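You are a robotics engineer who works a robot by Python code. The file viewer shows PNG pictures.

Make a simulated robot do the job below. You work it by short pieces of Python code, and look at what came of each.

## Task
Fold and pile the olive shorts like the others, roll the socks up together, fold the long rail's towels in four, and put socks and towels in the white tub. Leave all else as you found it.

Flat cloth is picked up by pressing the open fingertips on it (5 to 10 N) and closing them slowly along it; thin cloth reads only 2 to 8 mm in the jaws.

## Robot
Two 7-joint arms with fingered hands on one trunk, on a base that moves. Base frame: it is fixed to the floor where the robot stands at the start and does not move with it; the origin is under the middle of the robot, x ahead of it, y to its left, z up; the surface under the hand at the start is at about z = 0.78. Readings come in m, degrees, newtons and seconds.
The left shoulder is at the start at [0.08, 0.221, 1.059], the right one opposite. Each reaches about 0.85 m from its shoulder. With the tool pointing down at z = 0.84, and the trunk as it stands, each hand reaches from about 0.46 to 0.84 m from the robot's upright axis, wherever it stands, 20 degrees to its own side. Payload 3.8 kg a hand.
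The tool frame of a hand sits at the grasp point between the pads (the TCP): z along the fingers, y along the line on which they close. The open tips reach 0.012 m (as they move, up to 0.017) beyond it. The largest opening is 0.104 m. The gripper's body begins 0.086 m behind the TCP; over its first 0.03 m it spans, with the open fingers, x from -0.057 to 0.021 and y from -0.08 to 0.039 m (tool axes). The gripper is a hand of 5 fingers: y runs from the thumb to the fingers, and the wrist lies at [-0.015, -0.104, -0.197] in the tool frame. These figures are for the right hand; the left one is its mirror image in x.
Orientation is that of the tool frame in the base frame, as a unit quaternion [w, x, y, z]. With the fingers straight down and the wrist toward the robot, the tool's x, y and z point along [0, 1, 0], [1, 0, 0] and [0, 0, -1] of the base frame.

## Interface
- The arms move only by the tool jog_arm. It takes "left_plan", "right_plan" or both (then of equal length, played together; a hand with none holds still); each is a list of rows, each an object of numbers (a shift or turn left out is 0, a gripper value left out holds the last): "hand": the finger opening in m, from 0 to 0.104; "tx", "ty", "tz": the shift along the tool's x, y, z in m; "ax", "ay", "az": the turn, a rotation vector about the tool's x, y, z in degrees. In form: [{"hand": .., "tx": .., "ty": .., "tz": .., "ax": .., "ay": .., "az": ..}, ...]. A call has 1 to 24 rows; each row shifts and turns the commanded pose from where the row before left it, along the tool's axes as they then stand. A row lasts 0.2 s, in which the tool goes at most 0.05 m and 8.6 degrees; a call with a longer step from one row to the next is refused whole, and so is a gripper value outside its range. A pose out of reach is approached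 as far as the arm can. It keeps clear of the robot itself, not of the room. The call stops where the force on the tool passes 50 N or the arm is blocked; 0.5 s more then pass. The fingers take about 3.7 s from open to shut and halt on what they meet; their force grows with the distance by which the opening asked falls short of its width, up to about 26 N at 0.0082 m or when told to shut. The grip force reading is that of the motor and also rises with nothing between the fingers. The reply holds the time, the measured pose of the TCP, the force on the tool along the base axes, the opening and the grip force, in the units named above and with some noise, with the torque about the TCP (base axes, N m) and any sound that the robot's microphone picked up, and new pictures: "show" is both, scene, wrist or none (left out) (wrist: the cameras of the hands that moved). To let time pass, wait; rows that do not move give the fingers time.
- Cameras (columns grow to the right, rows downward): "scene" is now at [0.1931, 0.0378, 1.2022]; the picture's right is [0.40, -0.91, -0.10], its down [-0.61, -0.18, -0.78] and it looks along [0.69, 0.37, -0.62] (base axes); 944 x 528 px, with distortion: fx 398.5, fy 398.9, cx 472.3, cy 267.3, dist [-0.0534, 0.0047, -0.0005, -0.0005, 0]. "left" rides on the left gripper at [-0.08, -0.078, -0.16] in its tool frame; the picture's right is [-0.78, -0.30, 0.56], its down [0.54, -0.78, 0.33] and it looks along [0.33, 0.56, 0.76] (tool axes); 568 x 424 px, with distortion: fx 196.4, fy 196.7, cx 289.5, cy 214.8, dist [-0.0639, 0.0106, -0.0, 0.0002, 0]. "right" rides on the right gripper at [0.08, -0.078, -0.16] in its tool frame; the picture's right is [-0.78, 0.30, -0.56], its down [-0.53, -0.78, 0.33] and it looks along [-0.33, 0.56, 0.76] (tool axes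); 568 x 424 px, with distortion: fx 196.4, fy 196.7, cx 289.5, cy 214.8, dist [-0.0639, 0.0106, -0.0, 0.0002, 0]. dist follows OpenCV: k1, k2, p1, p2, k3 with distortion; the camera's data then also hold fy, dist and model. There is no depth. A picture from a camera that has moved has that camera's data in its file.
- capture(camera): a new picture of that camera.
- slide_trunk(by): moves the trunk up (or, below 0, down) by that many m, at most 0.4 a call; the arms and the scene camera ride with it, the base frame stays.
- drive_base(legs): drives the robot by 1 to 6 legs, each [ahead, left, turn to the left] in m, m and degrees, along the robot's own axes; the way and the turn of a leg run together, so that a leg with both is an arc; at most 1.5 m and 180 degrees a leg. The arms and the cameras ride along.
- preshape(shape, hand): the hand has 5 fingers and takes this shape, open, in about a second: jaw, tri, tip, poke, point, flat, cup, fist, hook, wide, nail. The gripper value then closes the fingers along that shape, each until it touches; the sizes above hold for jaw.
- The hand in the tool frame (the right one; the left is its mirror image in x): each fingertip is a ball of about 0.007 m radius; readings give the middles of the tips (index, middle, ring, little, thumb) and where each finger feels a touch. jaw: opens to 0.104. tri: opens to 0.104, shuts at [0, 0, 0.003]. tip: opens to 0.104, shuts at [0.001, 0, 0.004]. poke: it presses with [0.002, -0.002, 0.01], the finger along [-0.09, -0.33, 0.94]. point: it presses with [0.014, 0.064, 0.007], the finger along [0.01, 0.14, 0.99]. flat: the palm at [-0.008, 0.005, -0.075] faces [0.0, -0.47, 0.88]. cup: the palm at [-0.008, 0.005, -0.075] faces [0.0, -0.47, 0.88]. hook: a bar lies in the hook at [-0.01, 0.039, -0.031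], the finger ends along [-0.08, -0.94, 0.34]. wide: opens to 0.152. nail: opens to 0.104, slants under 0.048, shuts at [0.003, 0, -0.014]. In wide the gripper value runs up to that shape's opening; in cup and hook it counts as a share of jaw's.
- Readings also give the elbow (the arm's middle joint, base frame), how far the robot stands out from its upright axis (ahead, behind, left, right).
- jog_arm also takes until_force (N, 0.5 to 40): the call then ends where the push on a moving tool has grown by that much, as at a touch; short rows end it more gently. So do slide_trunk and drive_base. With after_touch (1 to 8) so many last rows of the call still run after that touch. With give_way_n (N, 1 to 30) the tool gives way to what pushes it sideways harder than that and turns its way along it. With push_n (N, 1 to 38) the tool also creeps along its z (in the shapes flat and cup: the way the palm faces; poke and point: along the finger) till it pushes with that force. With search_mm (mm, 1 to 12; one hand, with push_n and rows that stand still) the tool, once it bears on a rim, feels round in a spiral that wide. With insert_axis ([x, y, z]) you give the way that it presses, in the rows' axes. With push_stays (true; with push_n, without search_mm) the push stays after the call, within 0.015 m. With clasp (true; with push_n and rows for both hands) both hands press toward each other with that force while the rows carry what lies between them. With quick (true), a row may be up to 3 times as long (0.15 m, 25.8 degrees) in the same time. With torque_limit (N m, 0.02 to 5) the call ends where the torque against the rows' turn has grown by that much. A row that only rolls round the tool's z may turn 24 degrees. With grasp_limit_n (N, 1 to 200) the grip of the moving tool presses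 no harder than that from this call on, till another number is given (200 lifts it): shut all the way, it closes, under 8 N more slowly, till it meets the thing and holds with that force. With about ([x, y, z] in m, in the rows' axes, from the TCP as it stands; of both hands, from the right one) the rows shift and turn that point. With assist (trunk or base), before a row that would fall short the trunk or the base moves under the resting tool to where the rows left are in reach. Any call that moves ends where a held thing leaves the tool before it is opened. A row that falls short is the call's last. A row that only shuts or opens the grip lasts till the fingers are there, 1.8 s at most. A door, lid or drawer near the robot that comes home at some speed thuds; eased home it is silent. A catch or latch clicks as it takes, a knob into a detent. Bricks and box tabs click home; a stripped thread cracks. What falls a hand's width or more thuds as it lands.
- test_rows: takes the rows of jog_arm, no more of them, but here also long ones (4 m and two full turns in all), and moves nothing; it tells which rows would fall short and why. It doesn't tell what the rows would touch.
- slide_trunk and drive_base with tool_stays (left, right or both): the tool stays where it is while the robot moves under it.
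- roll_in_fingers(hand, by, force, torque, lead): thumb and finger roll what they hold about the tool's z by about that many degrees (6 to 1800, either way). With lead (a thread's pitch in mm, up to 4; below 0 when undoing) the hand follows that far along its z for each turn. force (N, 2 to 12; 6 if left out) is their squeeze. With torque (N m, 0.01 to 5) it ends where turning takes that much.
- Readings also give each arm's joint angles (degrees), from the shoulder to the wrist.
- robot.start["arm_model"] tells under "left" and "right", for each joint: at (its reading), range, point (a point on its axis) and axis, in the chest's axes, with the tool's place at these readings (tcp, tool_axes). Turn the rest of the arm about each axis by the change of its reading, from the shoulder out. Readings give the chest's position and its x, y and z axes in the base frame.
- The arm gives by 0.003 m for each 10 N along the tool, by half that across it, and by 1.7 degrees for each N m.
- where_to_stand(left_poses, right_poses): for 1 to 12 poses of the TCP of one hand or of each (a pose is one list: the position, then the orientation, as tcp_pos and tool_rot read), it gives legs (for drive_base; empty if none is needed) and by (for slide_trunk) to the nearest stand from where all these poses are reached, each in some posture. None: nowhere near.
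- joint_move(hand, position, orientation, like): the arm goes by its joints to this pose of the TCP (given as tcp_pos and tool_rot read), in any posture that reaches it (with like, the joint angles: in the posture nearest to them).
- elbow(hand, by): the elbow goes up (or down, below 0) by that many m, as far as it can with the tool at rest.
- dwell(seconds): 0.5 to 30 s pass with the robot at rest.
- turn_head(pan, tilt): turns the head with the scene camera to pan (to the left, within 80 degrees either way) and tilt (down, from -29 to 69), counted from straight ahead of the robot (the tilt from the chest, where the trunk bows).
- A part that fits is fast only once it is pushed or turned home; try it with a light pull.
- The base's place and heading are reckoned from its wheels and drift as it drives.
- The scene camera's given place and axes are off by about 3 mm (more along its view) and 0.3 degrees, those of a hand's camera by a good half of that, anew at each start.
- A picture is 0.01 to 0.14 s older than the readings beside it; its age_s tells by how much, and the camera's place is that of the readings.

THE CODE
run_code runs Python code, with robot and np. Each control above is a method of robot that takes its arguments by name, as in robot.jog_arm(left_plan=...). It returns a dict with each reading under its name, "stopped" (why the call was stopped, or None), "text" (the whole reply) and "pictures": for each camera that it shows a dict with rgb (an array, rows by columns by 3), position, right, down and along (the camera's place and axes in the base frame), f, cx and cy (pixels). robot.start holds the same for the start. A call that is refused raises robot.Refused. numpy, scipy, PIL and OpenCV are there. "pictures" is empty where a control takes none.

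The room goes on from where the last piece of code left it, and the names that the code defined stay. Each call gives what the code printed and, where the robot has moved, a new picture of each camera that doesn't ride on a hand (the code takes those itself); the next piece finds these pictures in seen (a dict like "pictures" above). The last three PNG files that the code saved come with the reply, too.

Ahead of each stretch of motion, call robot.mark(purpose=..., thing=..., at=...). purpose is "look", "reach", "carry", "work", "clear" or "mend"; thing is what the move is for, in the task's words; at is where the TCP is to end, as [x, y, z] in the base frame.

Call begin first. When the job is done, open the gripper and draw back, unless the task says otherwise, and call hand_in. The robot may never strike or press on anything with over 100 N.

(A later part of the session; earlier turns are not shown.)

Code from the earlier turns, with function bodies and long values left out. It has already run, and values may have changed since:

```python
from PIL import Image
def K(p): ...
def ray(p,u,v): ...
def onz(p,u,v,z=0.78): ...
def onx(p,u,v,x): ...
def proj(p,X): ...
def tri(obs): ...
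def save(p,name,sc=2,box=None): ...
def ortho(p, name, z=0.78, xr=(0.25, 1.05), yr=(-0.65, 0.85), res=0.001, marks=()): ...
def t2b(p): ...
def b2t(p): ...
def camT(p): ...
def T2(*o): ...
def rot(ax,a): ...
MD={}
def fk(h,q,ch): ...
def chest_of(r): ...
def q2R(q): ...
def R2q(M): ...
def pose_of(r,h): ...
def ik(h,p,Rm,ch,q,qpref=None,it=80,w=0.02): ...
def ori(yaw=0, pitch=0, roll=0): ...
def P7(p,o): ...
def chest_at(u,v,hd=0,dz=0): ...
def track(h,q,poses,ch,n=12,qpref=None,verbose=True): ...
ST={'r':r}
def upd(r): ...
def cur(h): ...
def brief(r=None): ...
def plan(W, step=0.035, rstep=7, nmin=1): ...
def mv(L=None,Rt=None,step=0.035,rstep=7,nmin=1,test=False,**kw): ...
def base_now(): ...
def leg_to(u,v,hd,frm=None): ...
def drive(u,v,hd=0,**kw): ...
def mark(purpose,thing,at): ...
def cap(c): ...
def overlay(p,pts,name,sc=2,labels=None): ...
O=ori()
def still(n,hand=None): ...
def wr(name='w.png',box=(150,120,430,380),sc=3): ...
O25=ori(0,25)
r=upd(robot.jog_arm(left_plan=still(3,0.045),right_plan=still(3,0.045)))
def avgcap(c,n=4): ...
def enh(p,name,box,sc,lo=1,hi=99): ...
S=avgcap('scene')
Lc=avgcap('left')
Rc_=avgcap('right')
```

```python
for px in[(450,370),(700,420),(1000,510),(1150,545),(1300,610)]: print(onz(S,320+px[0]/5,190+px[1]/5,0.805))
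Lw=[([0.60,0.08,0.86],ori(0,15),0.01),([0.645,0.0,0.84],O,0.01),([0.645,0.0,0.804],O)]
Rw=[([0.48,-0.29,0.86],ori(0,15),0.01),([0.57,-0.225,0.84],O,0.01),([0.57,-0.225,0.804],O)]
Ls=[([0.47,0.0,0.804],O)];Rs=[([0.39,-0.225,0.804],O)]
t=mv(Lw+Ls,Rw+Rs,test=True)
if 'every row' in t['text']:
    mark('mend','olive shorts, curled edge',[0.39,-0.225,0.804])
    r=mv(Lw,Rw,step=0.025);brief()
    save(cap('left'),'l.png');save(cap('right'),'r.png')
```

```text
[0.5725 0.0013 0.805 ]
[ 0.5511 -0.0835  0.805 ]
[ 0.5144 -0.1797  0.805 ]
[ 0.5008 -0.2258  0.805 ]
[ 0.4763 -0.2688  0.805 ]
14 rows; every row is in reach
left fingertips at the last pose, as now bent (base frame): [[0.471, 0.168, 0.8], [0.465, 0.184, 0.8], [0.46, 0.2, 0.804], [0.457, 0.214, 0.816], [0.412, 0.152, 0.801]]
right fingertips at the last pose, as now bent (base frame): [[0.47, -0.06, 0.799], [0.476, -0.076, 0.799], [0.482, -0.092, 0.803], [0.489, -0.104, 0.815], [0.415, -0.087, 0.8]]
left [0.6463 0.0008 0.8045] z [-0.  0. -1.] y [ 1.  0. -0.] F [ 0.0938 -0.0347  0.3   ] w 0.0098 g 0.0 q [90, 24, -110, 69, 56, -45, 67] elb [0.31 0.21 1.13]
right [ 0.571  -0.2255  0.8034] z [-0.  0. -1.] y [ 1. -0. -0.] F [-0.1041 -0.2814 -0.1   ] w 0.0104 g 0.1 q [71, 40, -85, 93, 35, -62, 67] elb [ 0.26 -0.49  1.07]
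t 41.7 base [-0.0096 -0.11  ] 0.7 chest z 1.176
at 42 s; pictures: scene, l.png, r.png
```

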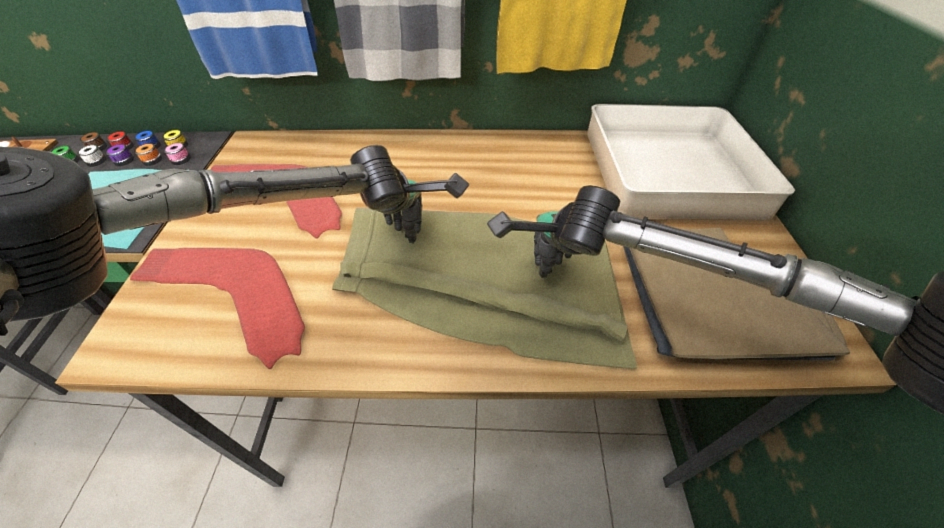

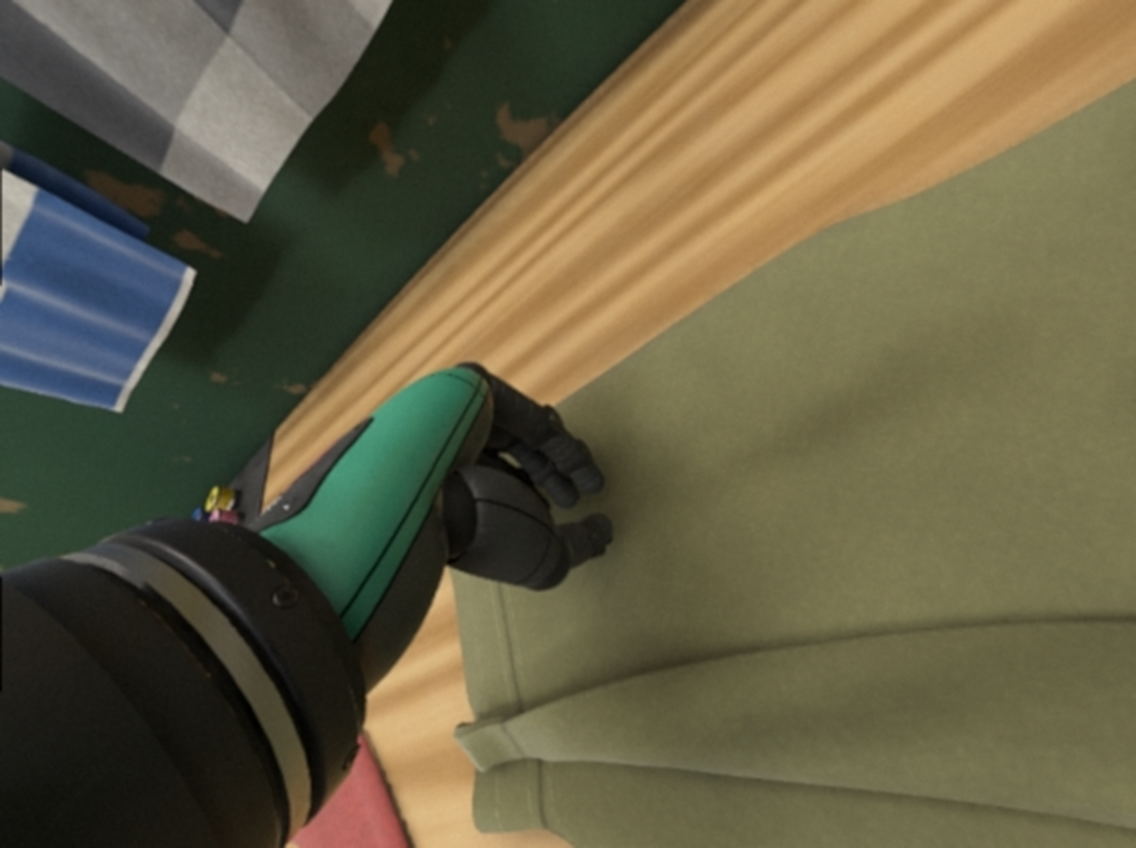

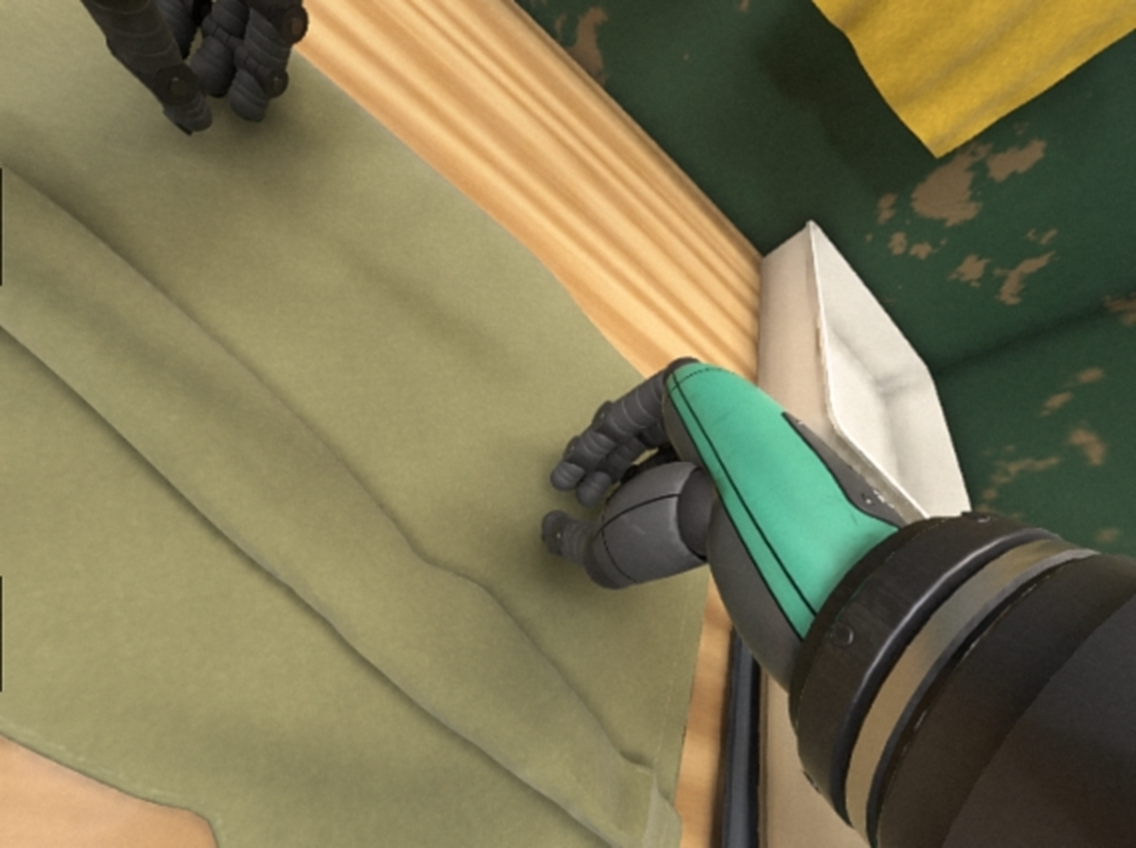

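```python
r=mv([([0.635,0.0,0.7975],O)],[([0.56,-0.225,0.7975],O)],step=0.01);brief()
r=mv([([0.54,0.0,0.7975],O)],[([0.465,-0.225,0.7975],O)],step=0.012);brief()
save(cap('left'),'l.png');save(cap('right'),'r.png')
```

```text
left [0.6344 0.0003 0.7969] z [ 0.  0. -1.] y [1. 0. 0.] F [-0.1285 -0.0591  0.1   ] w 0.0098 g 0.1 q [90, 25, -111, 72, 53, -46, 70] elb [0.31 0.22 1.13]
right [ 0.5597 -0.225   0.7977] z [ 0. -0. -1.] y [1. 0. 0.] F [0.0347 0.0938 0.3   ] w 0.0104 g 0.0 q [70, 40, -85, 96, 33, -62, 69] elb [ 0.26 -0.49  1.07]
t 42.5 base [-0.0096 -0.11  ] 0.7 chest z 1.176
left [ 0.5395 -0.0002  0.7983] z [ 0.  0. -1.] y [ 1.   -0.01  0.  ] F [ 0.   0.  -0.1] w 0.0098 g 0.1 q [92, 37, -114, 99, 40, -55, 86] elb [0.28 0.27 1.14]
right [ 0.4656 -0.2247  0.7984] z [ 0. -0. -1.] y [1. 0. 0.] F [ 0.4689 -0.1735  0.3   ] w 0.0104 g 0.0 q [65, 50, -87, 117, 25, -70, 79] elb [ 0.22 -0.53  1.06]
t 44.7 base [-0.0096 -0.11  ] 0.7 chest z 1.1753
at 45 s; pictures: scene, l.png, r.png
```

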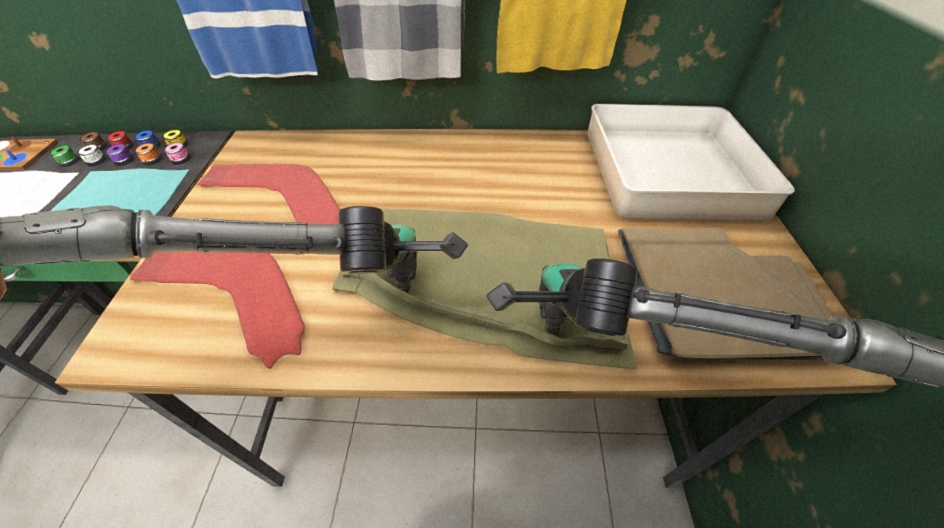

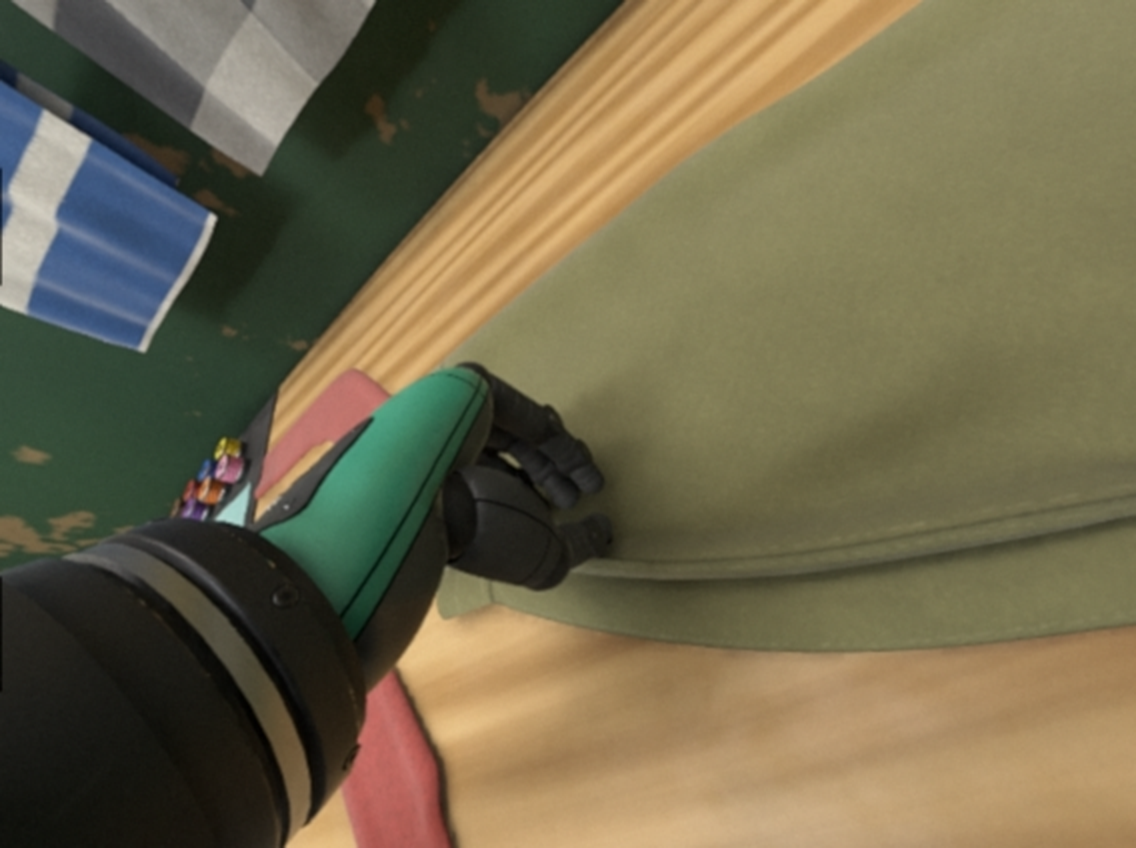

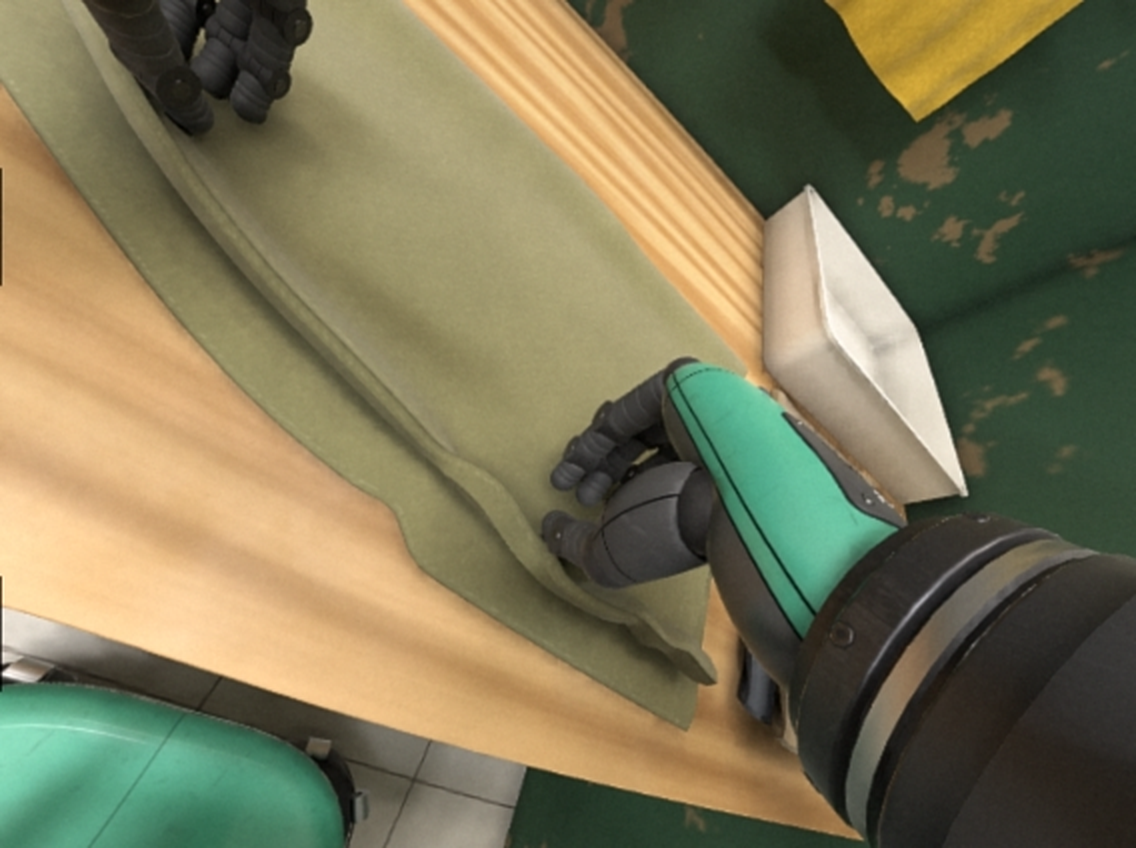

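```python
r=mv([([0.475,0.03,0.7985],O)],[([0.395,-0.262,0.7985],O)],step=0.012)
mark('clear','olive shorts',[0.42,-0.3,0.90])
r=mv([([0.465,0.05,0.83],O),([0.50,0.2,0.90],O,0.035)],[([0.39,-0.27,0.83],O),([0.44,-0.36,0.90],O,0.035)],step=0.03);brief()
S=avgcap('scene');ortho(S,'o0.png',z=0.787,xr=(0.3,0.9),yr=(-0.45,0.25),res=0.0007)
save(cap('left'),'l.png');save(cap('right'),'r.png')
```

```text
left [0.5002 0.1993 0.8993] z [ 0.  0. -1.] y [1. 0. 0.] F [-0.0591  0.1285  0.2   ] w 0.0342 g 0.1 q [108, 76, -116, 116, 56, -50, 54] elb [0.13 0.39 1.18]
right [ 0.4389 -0.3601  0.9002] z [ 0. -0. -1.] y [1. 0. 0.] F [-0.3264 -0.3058  0.    ] w 0.0353 g 0.0 q [73, 81, -80, 132, 45, -62, 62] elb [ 0.11 -0.61  1.15]
t 49.7 base [-0.0096 -0.11  ] 0.7 chest z 1.1758
at 50 s; pictures: scene, o0.png, l.png, r.png
```

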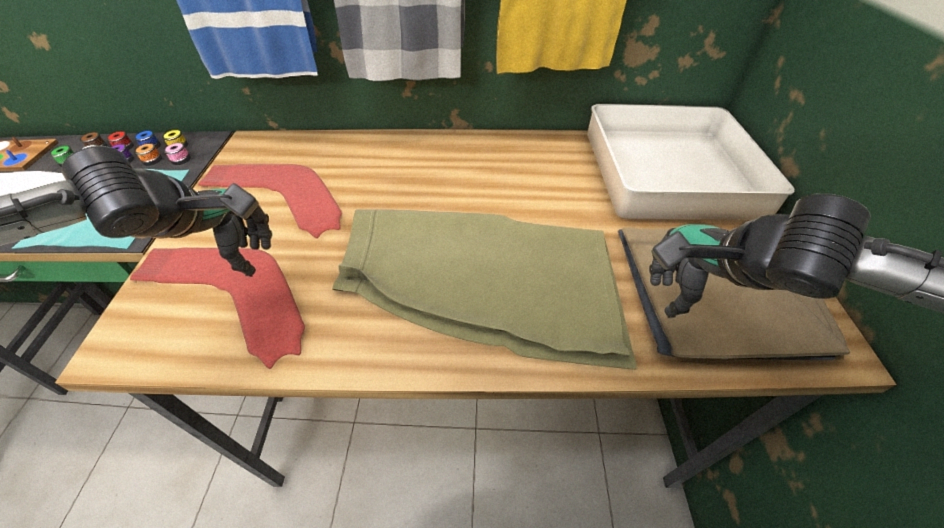

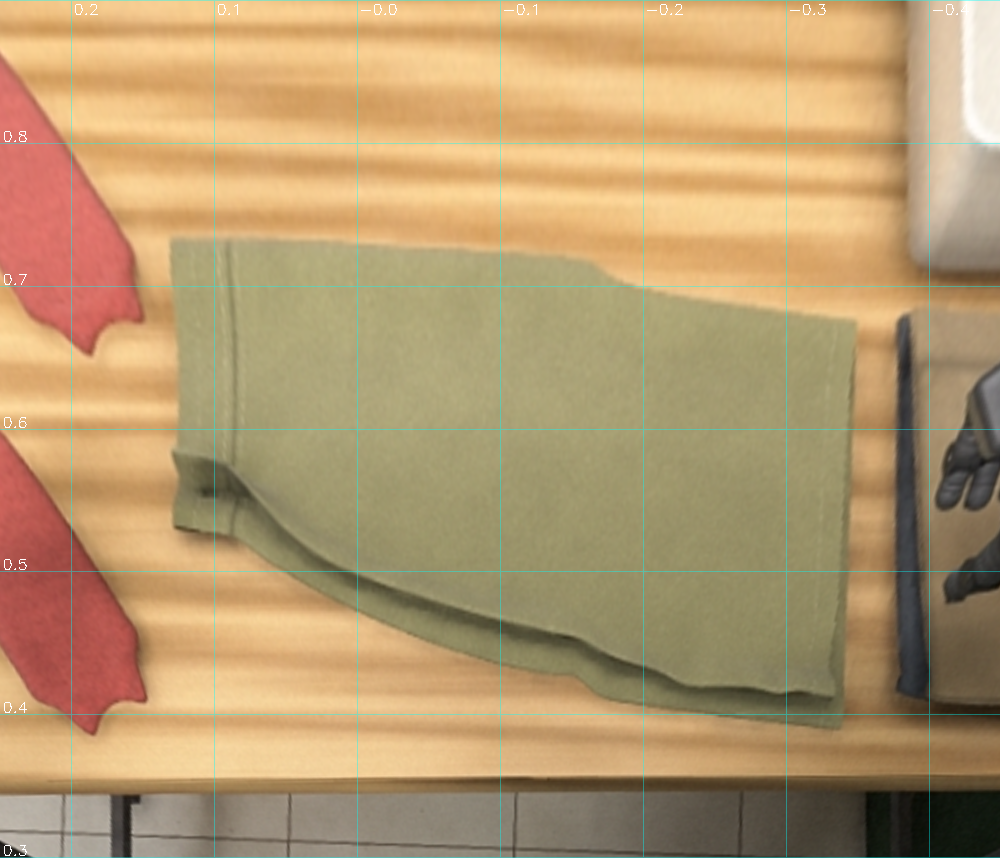

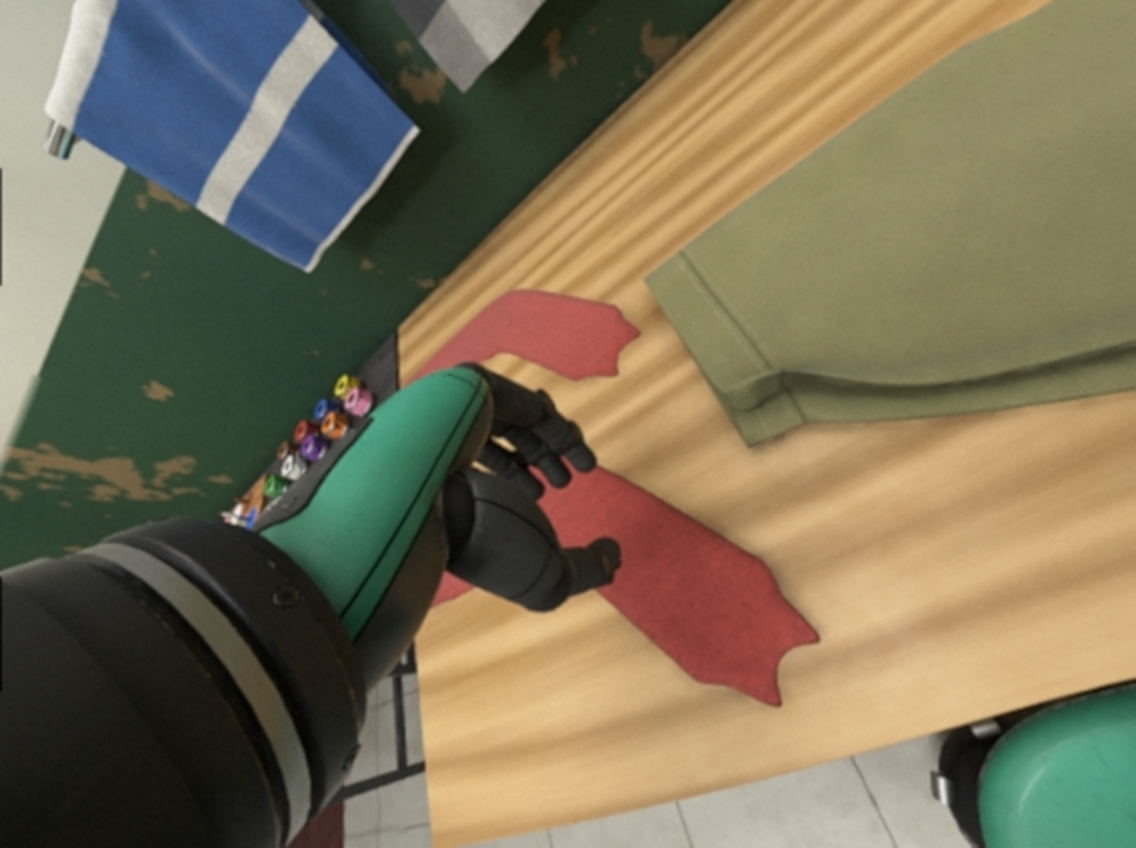

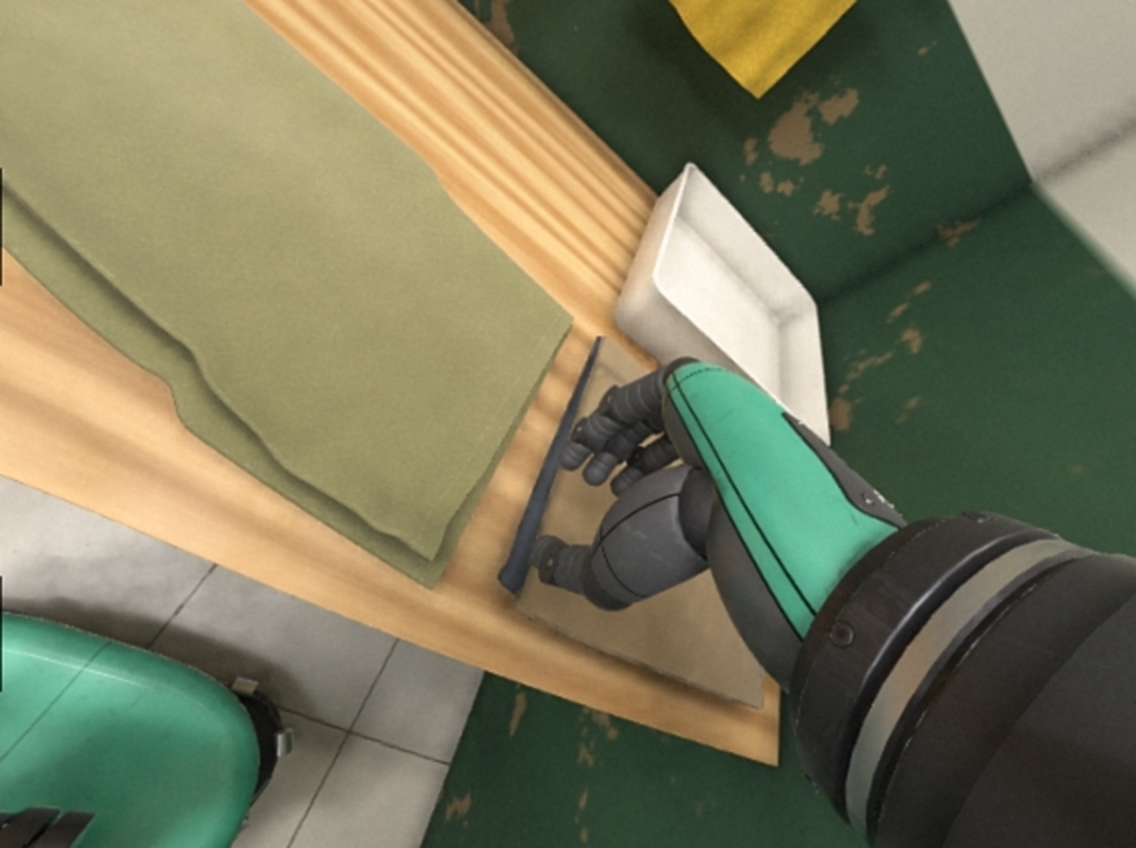

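```python
def chest_at(u,v,hd=0,z=1.176):
    t=(z-1.069)/(1.176-1.069)
    pit=np.radians(max(0,14.3+(6.6-14.3)*t));x=max(0.0436+(0.006-0.0436)*t,-0.03)
    Rz=rot([0,0,1],np.radians(hd));return (Rz@rot([0,1,0],pit),np.array([u,v,0])+Rz@np.array([x,0,z]))
# table legs
for px in[(280,485),(140,398),(668,485),(800,397)]: print(px,onz(S,*px,0.0),onz(S,*px,0.75))
ql0=ST['r']['left_joint angles'];qr0=ST['r']['right_joint angles']
QP=np.array([85,45,-90,90,45,-60,50.])
for b in[(0.12,0.15,-10),(0.12,0.25,-20),(0.1,0.33,-30)]:
    ch=chest_at(*b);print(b)
    track('left',ql0,[([0.71,0.105,0.795],ori(-105)),([0.70,-0.05,1.05],ori(-90)),],ch,qpref=QP)
    track('right',qr0,[([0.555,0.105,0.795],ori(-50)),([0.55,-0.05,1.05],ori(-35))],ch,qpref=QP)
```

```text
(280, 485) [0.3995 0.4716 0.    ] [0.242  0.1385 0.75  ]
(140, 398) [0.6556 1.0583 0.    ] [0.3507 0.3875 0.75  ]
(668, 485) [ 0.4082 -0.6932  0.    ] [ 0.2457 -0.3558  0.75  ]
(800, 397) [ 0.6778 -1.2522  0.    ] [ 0.3601 -0.5931  0.75  ]
(0.12, 0.15, -10)
left [0.71  0.105 0.795] [ 70.  15. -66.  43.  97. -72. -79.] err (0, 0) elbow [0.47 0.36 1.05]
left [ 0.7  -0.05  1.05] [ 93.  -2. -61.  42.  89. -78. -41.] err (0, 0) elbow [0.48 0.28 1.17]
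right [0.555 0.105 0.795] [  66.    9.  -90.   94.   28. -108.  121.] err (0, 0) elbow [ 0.37 -0.14  1.02]
right [ 0.55 -0.05  1.05] [  95.   44.  -75.  124.   59. -109.   95.] err (0, 0) elbow [ 0.32 -0.29  1.17]
(0.12, 0.25, -20)
left [0.71  0.105 0.795] [ 70.  18. -67.  46.  97. -66. -70.] err (0, 0) elbow [0.5  0.41 1.05]
left [ 0.7  -0.05  1.05] [ 97.  -8. -60.  23.  86. -74. -42.] err (0, 0) elbow [0.48 0.28 1.19]
right [0.555 0.105 0.795] [  68.   15.  -91.   98.   27. -100.  112.] err (0, 0) elbow [ 0.31 -0.11  1.03]
right [ 0.55 -0.05  1.05] [ 96.  47. -77. 117.  59. -97.  79.] err (0, 0) elbow [ 0.23 -0.23  1.18]
(0.1, 0.33, -30)
left [0.71  0.105 0.795] [ 72.  16. -64.  34.  96. -64. -71.] err (0, 0) elbow [0.51 0.41 1.06]
left [ 0.7  -0.05  1.05] [101. -11. -59.   5.  85. -70. -47.] err (np.float64(0.0254), np.float64(0.8)) elbow [0.45 0.29 1.21]
right [0.555 0.105 0.795] [ 71.  13. -91.  89.  29. -89. 100.] err (0, 0) elbow [ 0.24 -0.05  1.05]
right [ 0.55 -0.05  1.05] [ 97.  38. -79.  99.  59. -86.  64.] err (0, 0) elbow [ 0.17 -0.14  1.18]
at 50 s; pictures: none, as the robot has not moved
```

```python
def pair(mid,ang,sep=0.155,toe=(-15,40),pitch=0):
    # ang: mean facing (deg); left hand is to the left of the facing
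    d=np.array([-np.sin(np.radians(ang)),np.cos(np.radians(ang)),0]);mid=np.array(mid,float)
    return (mid+d*sep/2,ori(ang+toe[0],pitch)),(mid-d*sep/2,ori(ang+toe[1],pitch))
def carried(pose,b0,b1):
    Rz=rot([0,0,1],np.radians(b1[2]-b0[2]));return (Rz@(pose[0]-[b0[0],b0[1],0])+[b1[0],b1[1],0],Rz@pose[1])
B1=(0.12,0.06,0);B2=(0.09,-0.09,-35);ZC=1.26
seq1=[pair([0.633,0.105,0.795],-90),pair([0.62,0.0,1.05],-80)]
top=pair([0.62,-0.49,1.29],0);seq1.append(tuple(carried(p,B2,B1) for p in top))
seq2=[top,pair([0.40,-0.49,1.07],0),pair([0.645,-0.49,0.83],0),pair([0.68,-0.49,0.82],0)]
for i,(h,q) in enumerate((('left',ql0),('right',qr0))):
    q=track(h,q,[p[i] for p in seq1],chest_at(*B1,ZC),qpref=QP)
    q=track(h,q,[p[i] for p in seq2],chest_at(*B2,ZC),qpref=QP)
```

```text
left [0.7105 0.105  0.795 ] [  65.   -5.  -65.    4.   98.  -74. -109.] err (np.float64(0.0528), np.float64(1.1)) elbow [0.4  0.23 1.15]
left [0.6963 0.0135 1.05  ] [ 79.   1. -58.  37.  91. -82. -65.] err (np.float64(0.0433), np.float64(1.0)) elbow [0.43 0.26 1.22]
left [0.7391 0.0998 1.29  ] [109.   6. -79.  51.  63. -95.  60.] err (0, 0) elbow [0.41 0.28 1.36]
left [ 0.62   -0.4125  1.29  ] [109.   6. -78.  51.  62. -96.  59.] err (0, 0) elbow [ 0.46 -0.07  1.36]
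left [ 0.4    -0.4125  1.07  ] [  88.    6.  -87.   96.   53. -105.  105.] err (0, 0) elbow [ 0.47 -0.09  1.25]
left [ 0.645  -0.4125  0.83  ] [ 67.   4. -92.  42.  38. -57.  79.] err (0, 0) elbow [ 0.44 -0.08  1.14]
left [ 0.68   -0.4125  0.82  ] [ 67. -10. -89.  11.  45. -45.  63.] err (np.float64(0.0003), np.float64(0.0)) elbow [ 0.4  -0.13  1.15]
right [0.5555 0.105  0.795 ] [ 55.  -2. -93.  68.  27. -98. 126.] err (0, 0) elbow [ 0.37 -0.12  1.09]
right [ 0.5437 -0.0135  1.05  ] [  85.   30.  -87.  117.   54. -113.  119.] err (0, 0) elbow [ 0.4  -0.28  1.23]
right [ 0.828  -0.0271  1.29  ] [104.   6. -60.  18.  94. -91. -56.] err (np.float64(0.0832), np.float64(4.1)) elbow [ 0.42 -0.17  1.34]
right [ 0.62   -0.5675  1.29  ] [104.   6. -57.  19.  91. -92. -57.] err (np.float64(0.0839), np.float64(4.2)) elbow [ 0.2  -0.45  1.34]
right [ 0.4    -0.5675  1.07  ] [ 69.  51. -58.  82. 102. -78. -49.] err (np.float64(0.0659), np.float64(3.3)) elbow [ 0.02 -0.56  1.2 ]
right [ 0.645  -0.5675  0.83  ] [ 68.  -3. -60.   5.  95. -61. -85.] err (np.float64(0.1241), np.float64(2.0)) elbow [ 0.22 -0.4   1.16]
right [ 0.68   -0.5675  0.82  ] [ 66.  -4. -63.   5.  99. -59. -85.] err (np.float64(0.1619), np.float64(1.7)) elbow [ 0.22 -0.39  1.15]
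at 50 s; pictures: none, as the robot has not moved
```

```python
WO={'left':np.array([0.015,-0.104,-0.197]),'right':np.array([-0.015,-0.104,-0.197])}
def geo(h,pose,ch):
    sh=ch[0]@MD[h]['pt'][1]+ch[1];w=pose[0]+pose[1]@WO[h];d=np.linalg.norm(w-sh)
    a,b=0.293,0.331
    if d>=a+b: return d,(sh+w)/2,0,(w-sh)/d
    x=(a*a-b*b+d*d)/(2*d);return d,sh+(w-sh)*x/d,np.sqrt(max(a*a-x*x,0)),(w-sh)/d
res=[]
for toe in[(-15,40),(-25,30),(-35,20)]:
  seq2=[pair([0.60,-0.49,1.29],0,toe=toe),pair([0.41,-0.49,1.07],0,toe=toe),pair([0.65,-0.49,0.83],0,toe=toe)]
  for zc in(1.176,1.22,1.26):
    for u in np.arange(-0.05,0.2,0.025):
      for v in np.arange(-0.35,0,0.025):
        for hd in range(-40,1,5):
            ch=chest_at(u,v,hd,zc);ds=[];ev=[]
            for p in seq2:
                for i,h in enumerate(('left','right')):
                    d,c,rr,n=geo(h,p[i],ch);ds.append(d)
                    if h=='right': ev.append(c[1]-rr*np.sqrt(1-n[1]**2))
            res.append((min(0.605-max(ds),min(ds)-0.27,(min(ev)+0.64)*0.5),toe,zc,round(u,3),round(v,3),hd,np.round(ds,2),np.round(ev,2)))
res.sort(key=lambda x:-x[0])
for x in res[:10]: print(x)
```

```text
(np.float64(0.030331051879613102), (-35, 20), 1.22, np.float64(0.175), np.float64(-0.1), -20, array([0.57, 0.55, 0.44, 0.36, 0.56, 0.56]), array([-0.58, -0.58, -0.57]))
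(np.float64(0.028633010864006825), (-35, 20), 1.22, np.float64(0.175), np.float64(-0.1), -25, array([0.55, 0.57, 0.43, 0.37, 0.54, 0.57]), array([-0.56, -0.58, -0.56]))
(np.float64(0.027670761250207176), (-25, 30), 1.22, np.float64(0.175), np.float64(-0.1), -20, array([0.58, 0.57, 0.46, 0.38, 0.57, 0.57]), array([-0.57, -0.58, -0.57]))
(np.float64(0.02501453555135691), (-35, 20), 1.176, np.float64(0.175), np.float64(-0.1), -25, array([0.57, 0.58, 0.43, 0.37, 0.52, 0.55]), array([-0.56, -0.59, -0.58]))
(np.float64(0.024558566572510987), (-35, 20), 1.22, np.float64(0.15), np.float64(-0.1), -20, array([0.58, 0.57, 0.45, 0.37, 0.57, 0.58]), array([-0.56, -0.59, -0.56]))
(np.float64(0.022174947324319128), (-35, 20), 1.176, np.float64(0.175), np.float64(-0.1), -20, array([0.58, 0.57, 0.44, 0.36, 0.54, 0.53]), array([-0.57, -0.59, -0.6 ]))
(np.float64(0.02163425255341067), (-35, 20), 1.22, np.float64(0.175), np.float64(-0.1), -15, array([0.58, 0.54, 0.45, 0.34, 0.58, 0.54]), array([-0.59, -0.57, -0.59]))
(np.float64(0.018313458606958655), (-35, 20), 1.22, np.float64(0.175), np.float64(-0.125), -20, array([0.55, 0.54, 0.42, 0.34, 0.54, 0.54]), array([-0.6, -0.6, -0.6]))
(np.float64(0.017887160547151226), (-35, 20), 1.26, np.float64(0.175), np.float64(-0.125), -20, array([0.54, 0.53, 0.42, 0.34, 0.57, 0.57]), array([-0.6 , -0.6 , -0.58]))
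(np.float64(0.017715883422803835), (-35, 20), 1.26, np.float64(0.175), np.float64(-0.1), -20, array([0.56, 0.55, 0.45, 0.37, 0.59, 0.59]), array([-0.58, -0.58, -0.55]))
at 50 s; pictures: none, as the robot has not moved
```

```python
B1=(0.15,0.04,0);B2=(0.17,-0.11,-22);ZC=1.176;toe=(-22,30)
seq1=[pair([0.633,0.105,0.795],-90,toe=toe),pair([0.63,0.0,1.05],-70,toe=toe)]
top=pair([0.61,-0.49,1.28],0,toe=toe);seq1.append(tuple(carried(p,B2,B1) for p in top))
seq2=[top,pair([0.41,-0.49,1.07],0,toe=toe),pair([0.645,-0.49,0.83],0,toe=toe),pair([0.68,-0.49,0.82],0,toe=toe)]
for i,(h,q) in enumerate((('left',ql0),('right',qr0))):
    q=track(h,q,[p[i] for p in seq1],chest_at(*B1,ZC),qpref=QP)
    q=track(h,q,[p[i] for p in seq2],chest_at(*B2,ZC),qpref=QP)
```

```text
left [0.7105 0.105  0.795 ] [ 70.  15. -66.  43.  98. -82. -93.] err (0, 0) elbow [0.46 0.31 1.05]
left [0.7028 0.0265 1.05  ] [ 87.  18. -60.  68.  97. -85. -44.] err (0, 0) elbow [0.48 0.33 1.14]
left [ 0.6713 -0.0756  1.28  ] [ 125.   -7.  -71.   54.   72. -101.   58.] err (0, 0) elbow [0.44 0.2  1.32]
left [ 0.61   -0.4125  1.28  ] [ 124.   -7.  -70.   54.   70. -102.   58.] err (0, 0) elbow [ 0.5  -0.07  1.31]
left [ 0.41   -0.4125  1.07  ] [ 106.  -11.  -80.   99.   64. -108.  103.] err (0, 0) elbow [ 0.52 -0.1   1.22]
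left [ 0.645  -0.4125  0.83  ] [ 79.   4. -92.  75.  37. -73.  81.] err (0, 0) elbow [ 0.55 -0.03  1.08]
left [ 0.68   -0.4125  0.82  ] [ 78.   3. -91.  67.  37. -68.  75.] err (0, 0) elbow [ 0.55 -0.04  1.08]
right [0.5555 0.105  0.795 ] [  73.   -3.  -98.   83.   48. -113.  147.] err (0, 0) elbow [ 0.46 -0.13  1.05]
right [ 0.5572 -0.0265  1.05  ] [ 113.   30.  -90.  122.   77. -113.  127.] err (0, 0) elbow [ 0.45 -0.3   1.25]
right [ 0.7293 -0.2194  1.28  ] [ 115.   37.  -59.   51.   97. -101.  -29.] err (0, 0) elbow [ 0.43 -0.34  1.26]
right [ 0.61   -0.5675  1.28  ] [ 114.   36.  -55.   51.   94. -102.  -29.] err (0, 0) elbow [ 0.29 -0.56  1.26]
right [ 0.41   -0.5675  1.07  ] [ 96.  97. -73. 118. 117. -73. -31.] err (0, 0) elbow [ 0.01 -0.6   1.18]
right [ 0.645  -0.5675  0.83  ] [ 69.  47. -70.  68.  98. -53. -43.] err (0, 0) elbow [ 0.24 -0.59  1.08]
right [ 0.68   -0.5675  0.82  ] [ 67.  37. -62.  55.  92. -57. -48.] err (0, 0) elbow [ 0.28 -0.56  1.06]
at 50 s; pictures: none, as the robot has not moved
```

```python
B1=(0.13,0.10,-15)
mark('reach','olive shorts, waistband',[0.707,0.10,0.80])
r=drive(*B1);brief()
S=camT(r['pictures']['scene']);ortho(S,'o0.png',z=0.787,xr=(0.3,0.9),yr=(-0.45,0.25),res=0.0007)
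OL=ori(-108);OR=ori(-55)
Lw=[([0.707,0.10,0.85],OL,0.04)];Rw=[([0.615,0.085,0.85],OR,0.04)]
t=mv(Lw,Rw,test=True)
```

```text
left [0.7047 0.2613 0.8992] z [-0. -0. -1.] y [ 0.96 -0.28 -0.  ] F [-0.0591  0.1285  0.1   ] w 0.0342 g 0.0 q [108, 76, -116, 115, 57, -49, 52] elb [0.4  0.55 1.18]
right [ 0.4926 -0.2599  0.9004] z [ 0. -0. -1.] y [ 0.96 -0.27  0.  ] F [ 0.   0.  -0.1] w 0.0353 g 0.1 q [73, 81, -80, 132, 46, -62, 62] elb [ 0.11 -0.41  1.15]
t 52.2 base [0.132  0.1074] -15.4 chest z 1.1757
14 rows; every row is in reach
left fingertips at the last pose, as now bent (base frame): [[0.624, 0.316, 0.846], [0.641, 0.315, 0.846], [0.658, 0.316, 0.849], [0.673, 0.315, 0.862], [0.628, 0.365, 0.847]]
right fingertips at the last pose, as now bent (base frame): [[0.573, 0.284, 0.846], [0.562, 0.271, 0.846], [0.553, 0.256, 0.849], [0.546, 0.243, 0.862], [0.527, 0.308, 0.847]]
at 52 s; pictures: scene, o0.png
```

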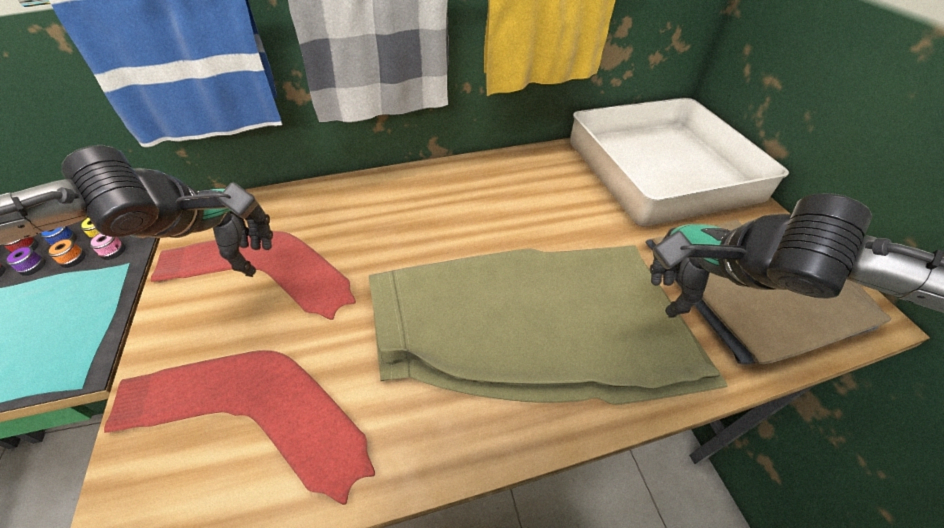

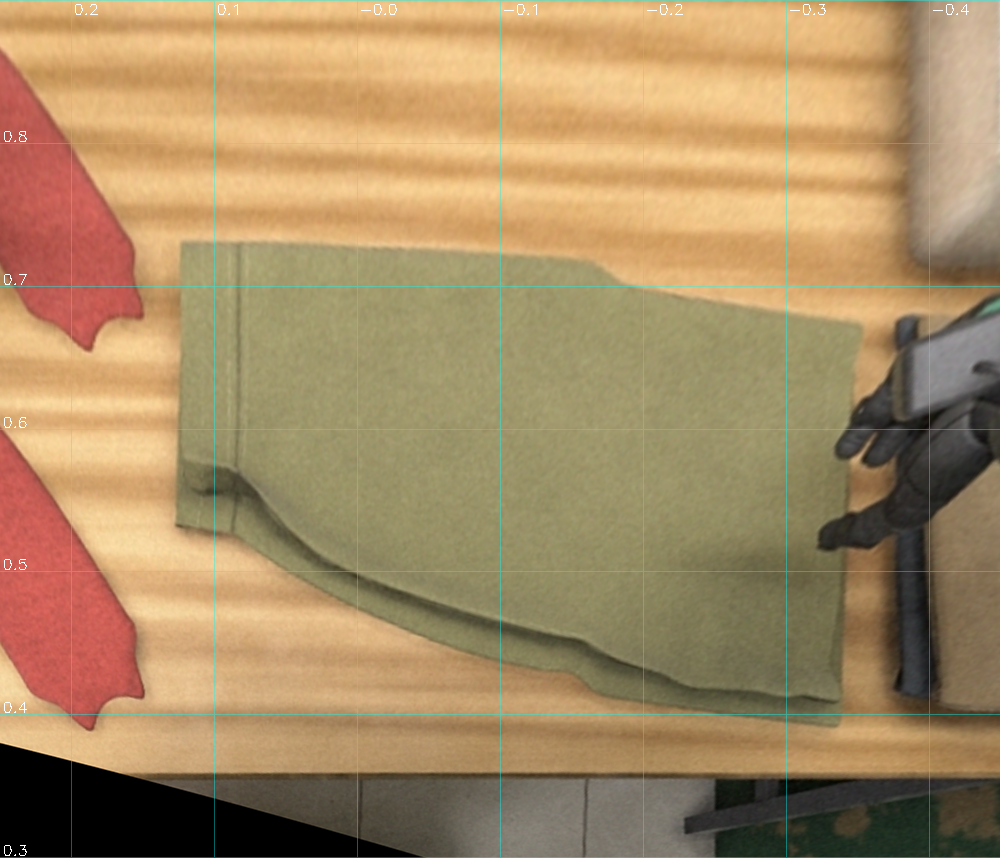

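```python
Lw=[([0.77,0.16,0.87],ori(-90),0.04),([0.76,0.13,0.85],ori(-100)),([0.706,0.096,0.815],OL),([0.704,0.095,0.798],OL)]
Rw=[([0.612,0.09,0.835],OR,0.04),([0.612,0.097,0.80],OR),([0.562,0.097,0.80],OR),([0.562,0.097,0.798],OR)]
t=mv(Lw,Rw,test=True,step=0.03)
if 'every row' in t['text']:
    mv(Lw[:2],Rw[:2],step=0.03);mv(Lw[2:],Rw[2:],step=0.014);brief()
    wr('w.png',box=(130,90,450,400),sc=3)
```

```text
19 rows; every row is in reach
left fingertips at the last pose, as now bent (base frame): [[0.623, 0.31, 0.794], [0.64, 0.31, 0.794], [0.657, 0.31, 0.797], [0.672, 0.309, 0.81], [0.627, 0.359, 0.795]]
right fingertips at the last pose, as now bent (base frame): [[0.518, 0.277, 0.794], [0.508, 0.263, 0.794], [0.499, 0.249, 0.797], [0.492, 0.235, 0.81], [0.473, 0.301, 0.795]]
left [0.704  0.0951 0.7996] z [ 0.  0. -1.] y [-0.31 -0.95  0.  ] F [-0.3752  0.1388  2.1   ] w 0.0392 g 0.0 q [84, 36, -99, 64, 127, -58, -81] elb [0.51 0.38 1.11]
right [0.562  0.0962 0.7987] z [ 0.  0. -1.] y [ 0.57 -0.82  0.  ] F [ 0.3161 -0.0103  0.    ] w 0.0395 g 0.1 q [67, -5, -92, 83, 31, -110, 124] elb [ 0.37 -0.13  1.03]
t 58.3 base [0.1319 0.1073] -15.4 chest z 1.1751
at 58 s; pictures: scene, w.png
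```

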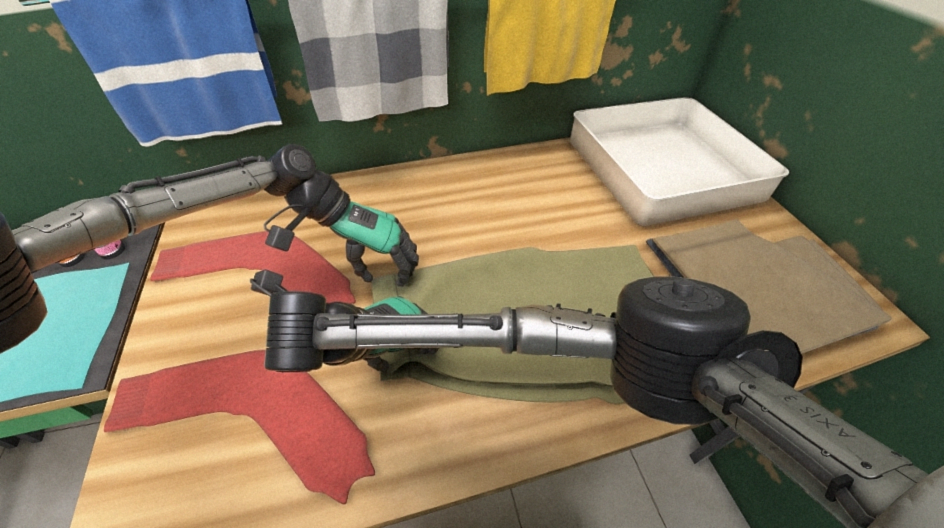

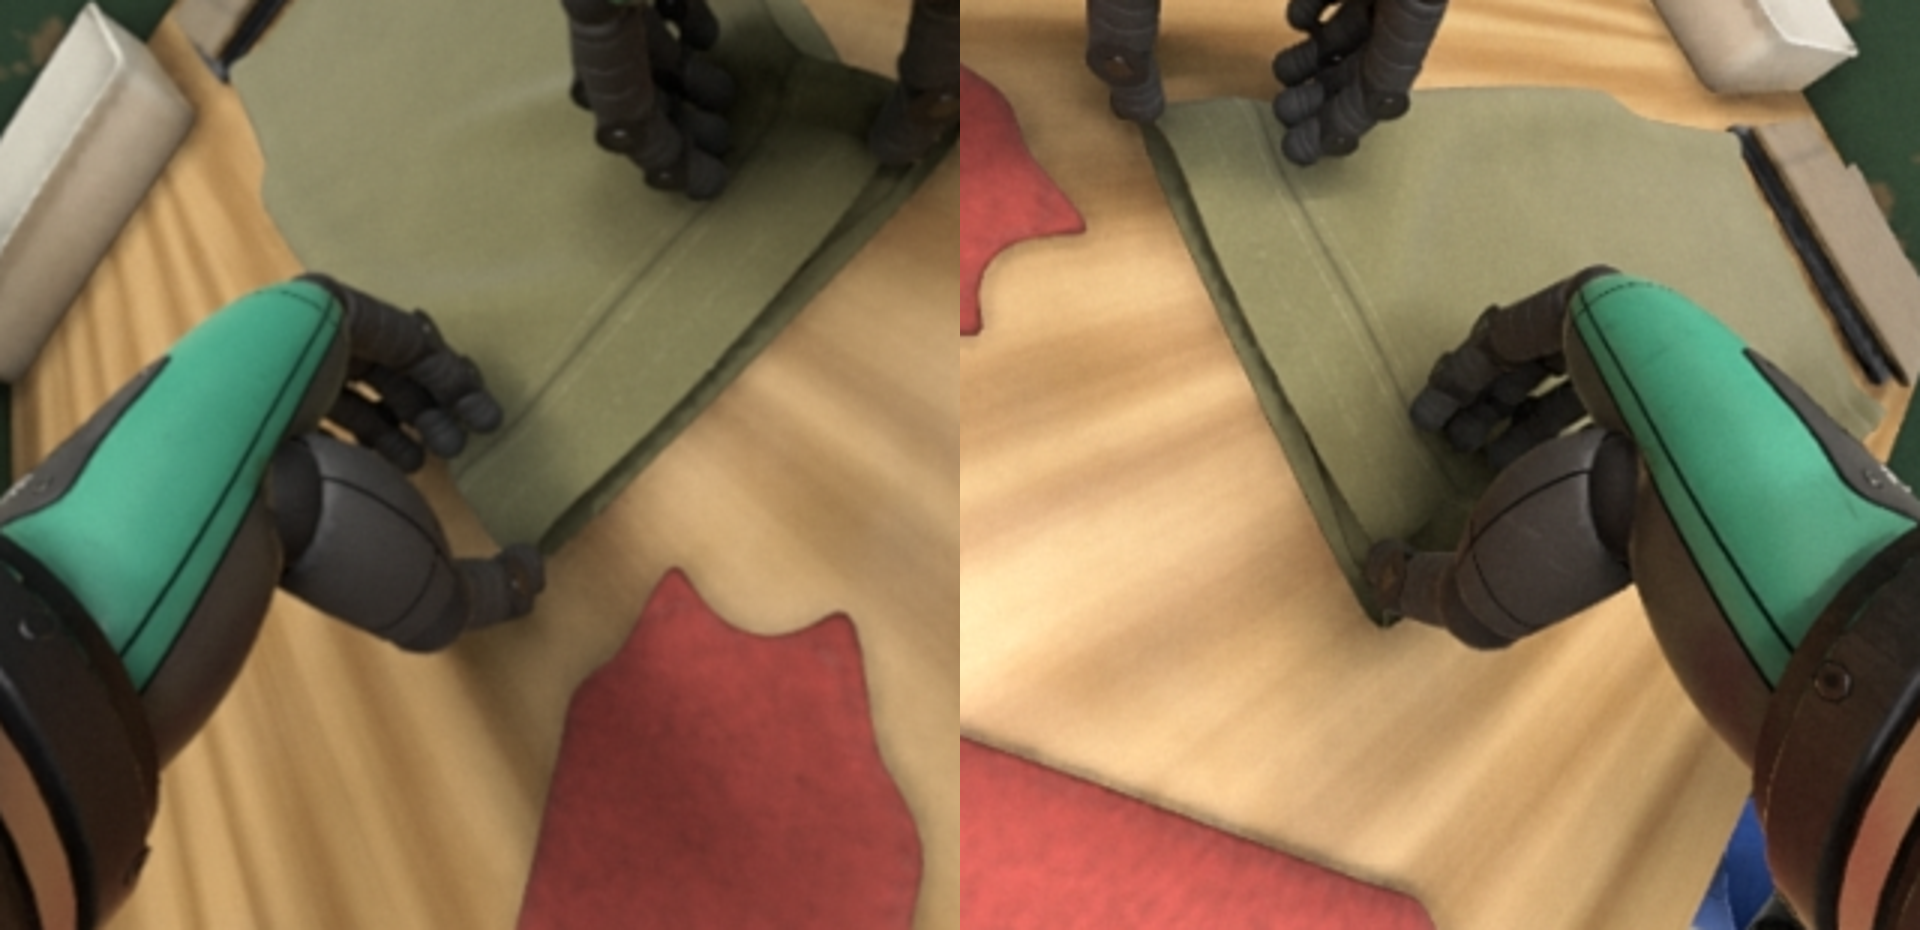

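```python
def pinch(hands,w0=0.04,push=7,pre=4):
    rows=still(pre)+[{'hand':float(x)} for x in np.arange(w0-0.008,0,-0.008)]+still(3,0.0)
    return upd(robot.jog_arm(**{h+'_plan':rows for h in hands},push_n=push))
mark('work','olive shorts, waistband',[0.704,0.095,0.792])
r=pinch(['left','right'],push=8,pre=5);brief()
wr('w.png',box=(130,90,450,400),sc=3)
```

```text
left [0.7019 0.0926 0.7951] z [-0.   -0.01 -1.  ] y [-0.31 -0.95  0.01] F [-4.3234 -1.5994  8.3   ] w 0.0134 g 25.7 q [83, 36, -99, 63, 127, -58, -82] elb [0.51 0.38 1.1 ]
right [0.5635 0.094  0.7944] z [ 0.01 -0.   -1.  ] y [ 0.57 -0.82  0.01] F [ 3.551  -3.6593  9.3   ] w 0.0126 g 26.2 q [67, -5, -92, 82, 30, -109, 124] elb [ 0.37 -0.13  1.03]
t 61.4 base [0.1319 0.1073] -15.4 chest z 1.1751
at 61 s; pictures: scene, w.png
```

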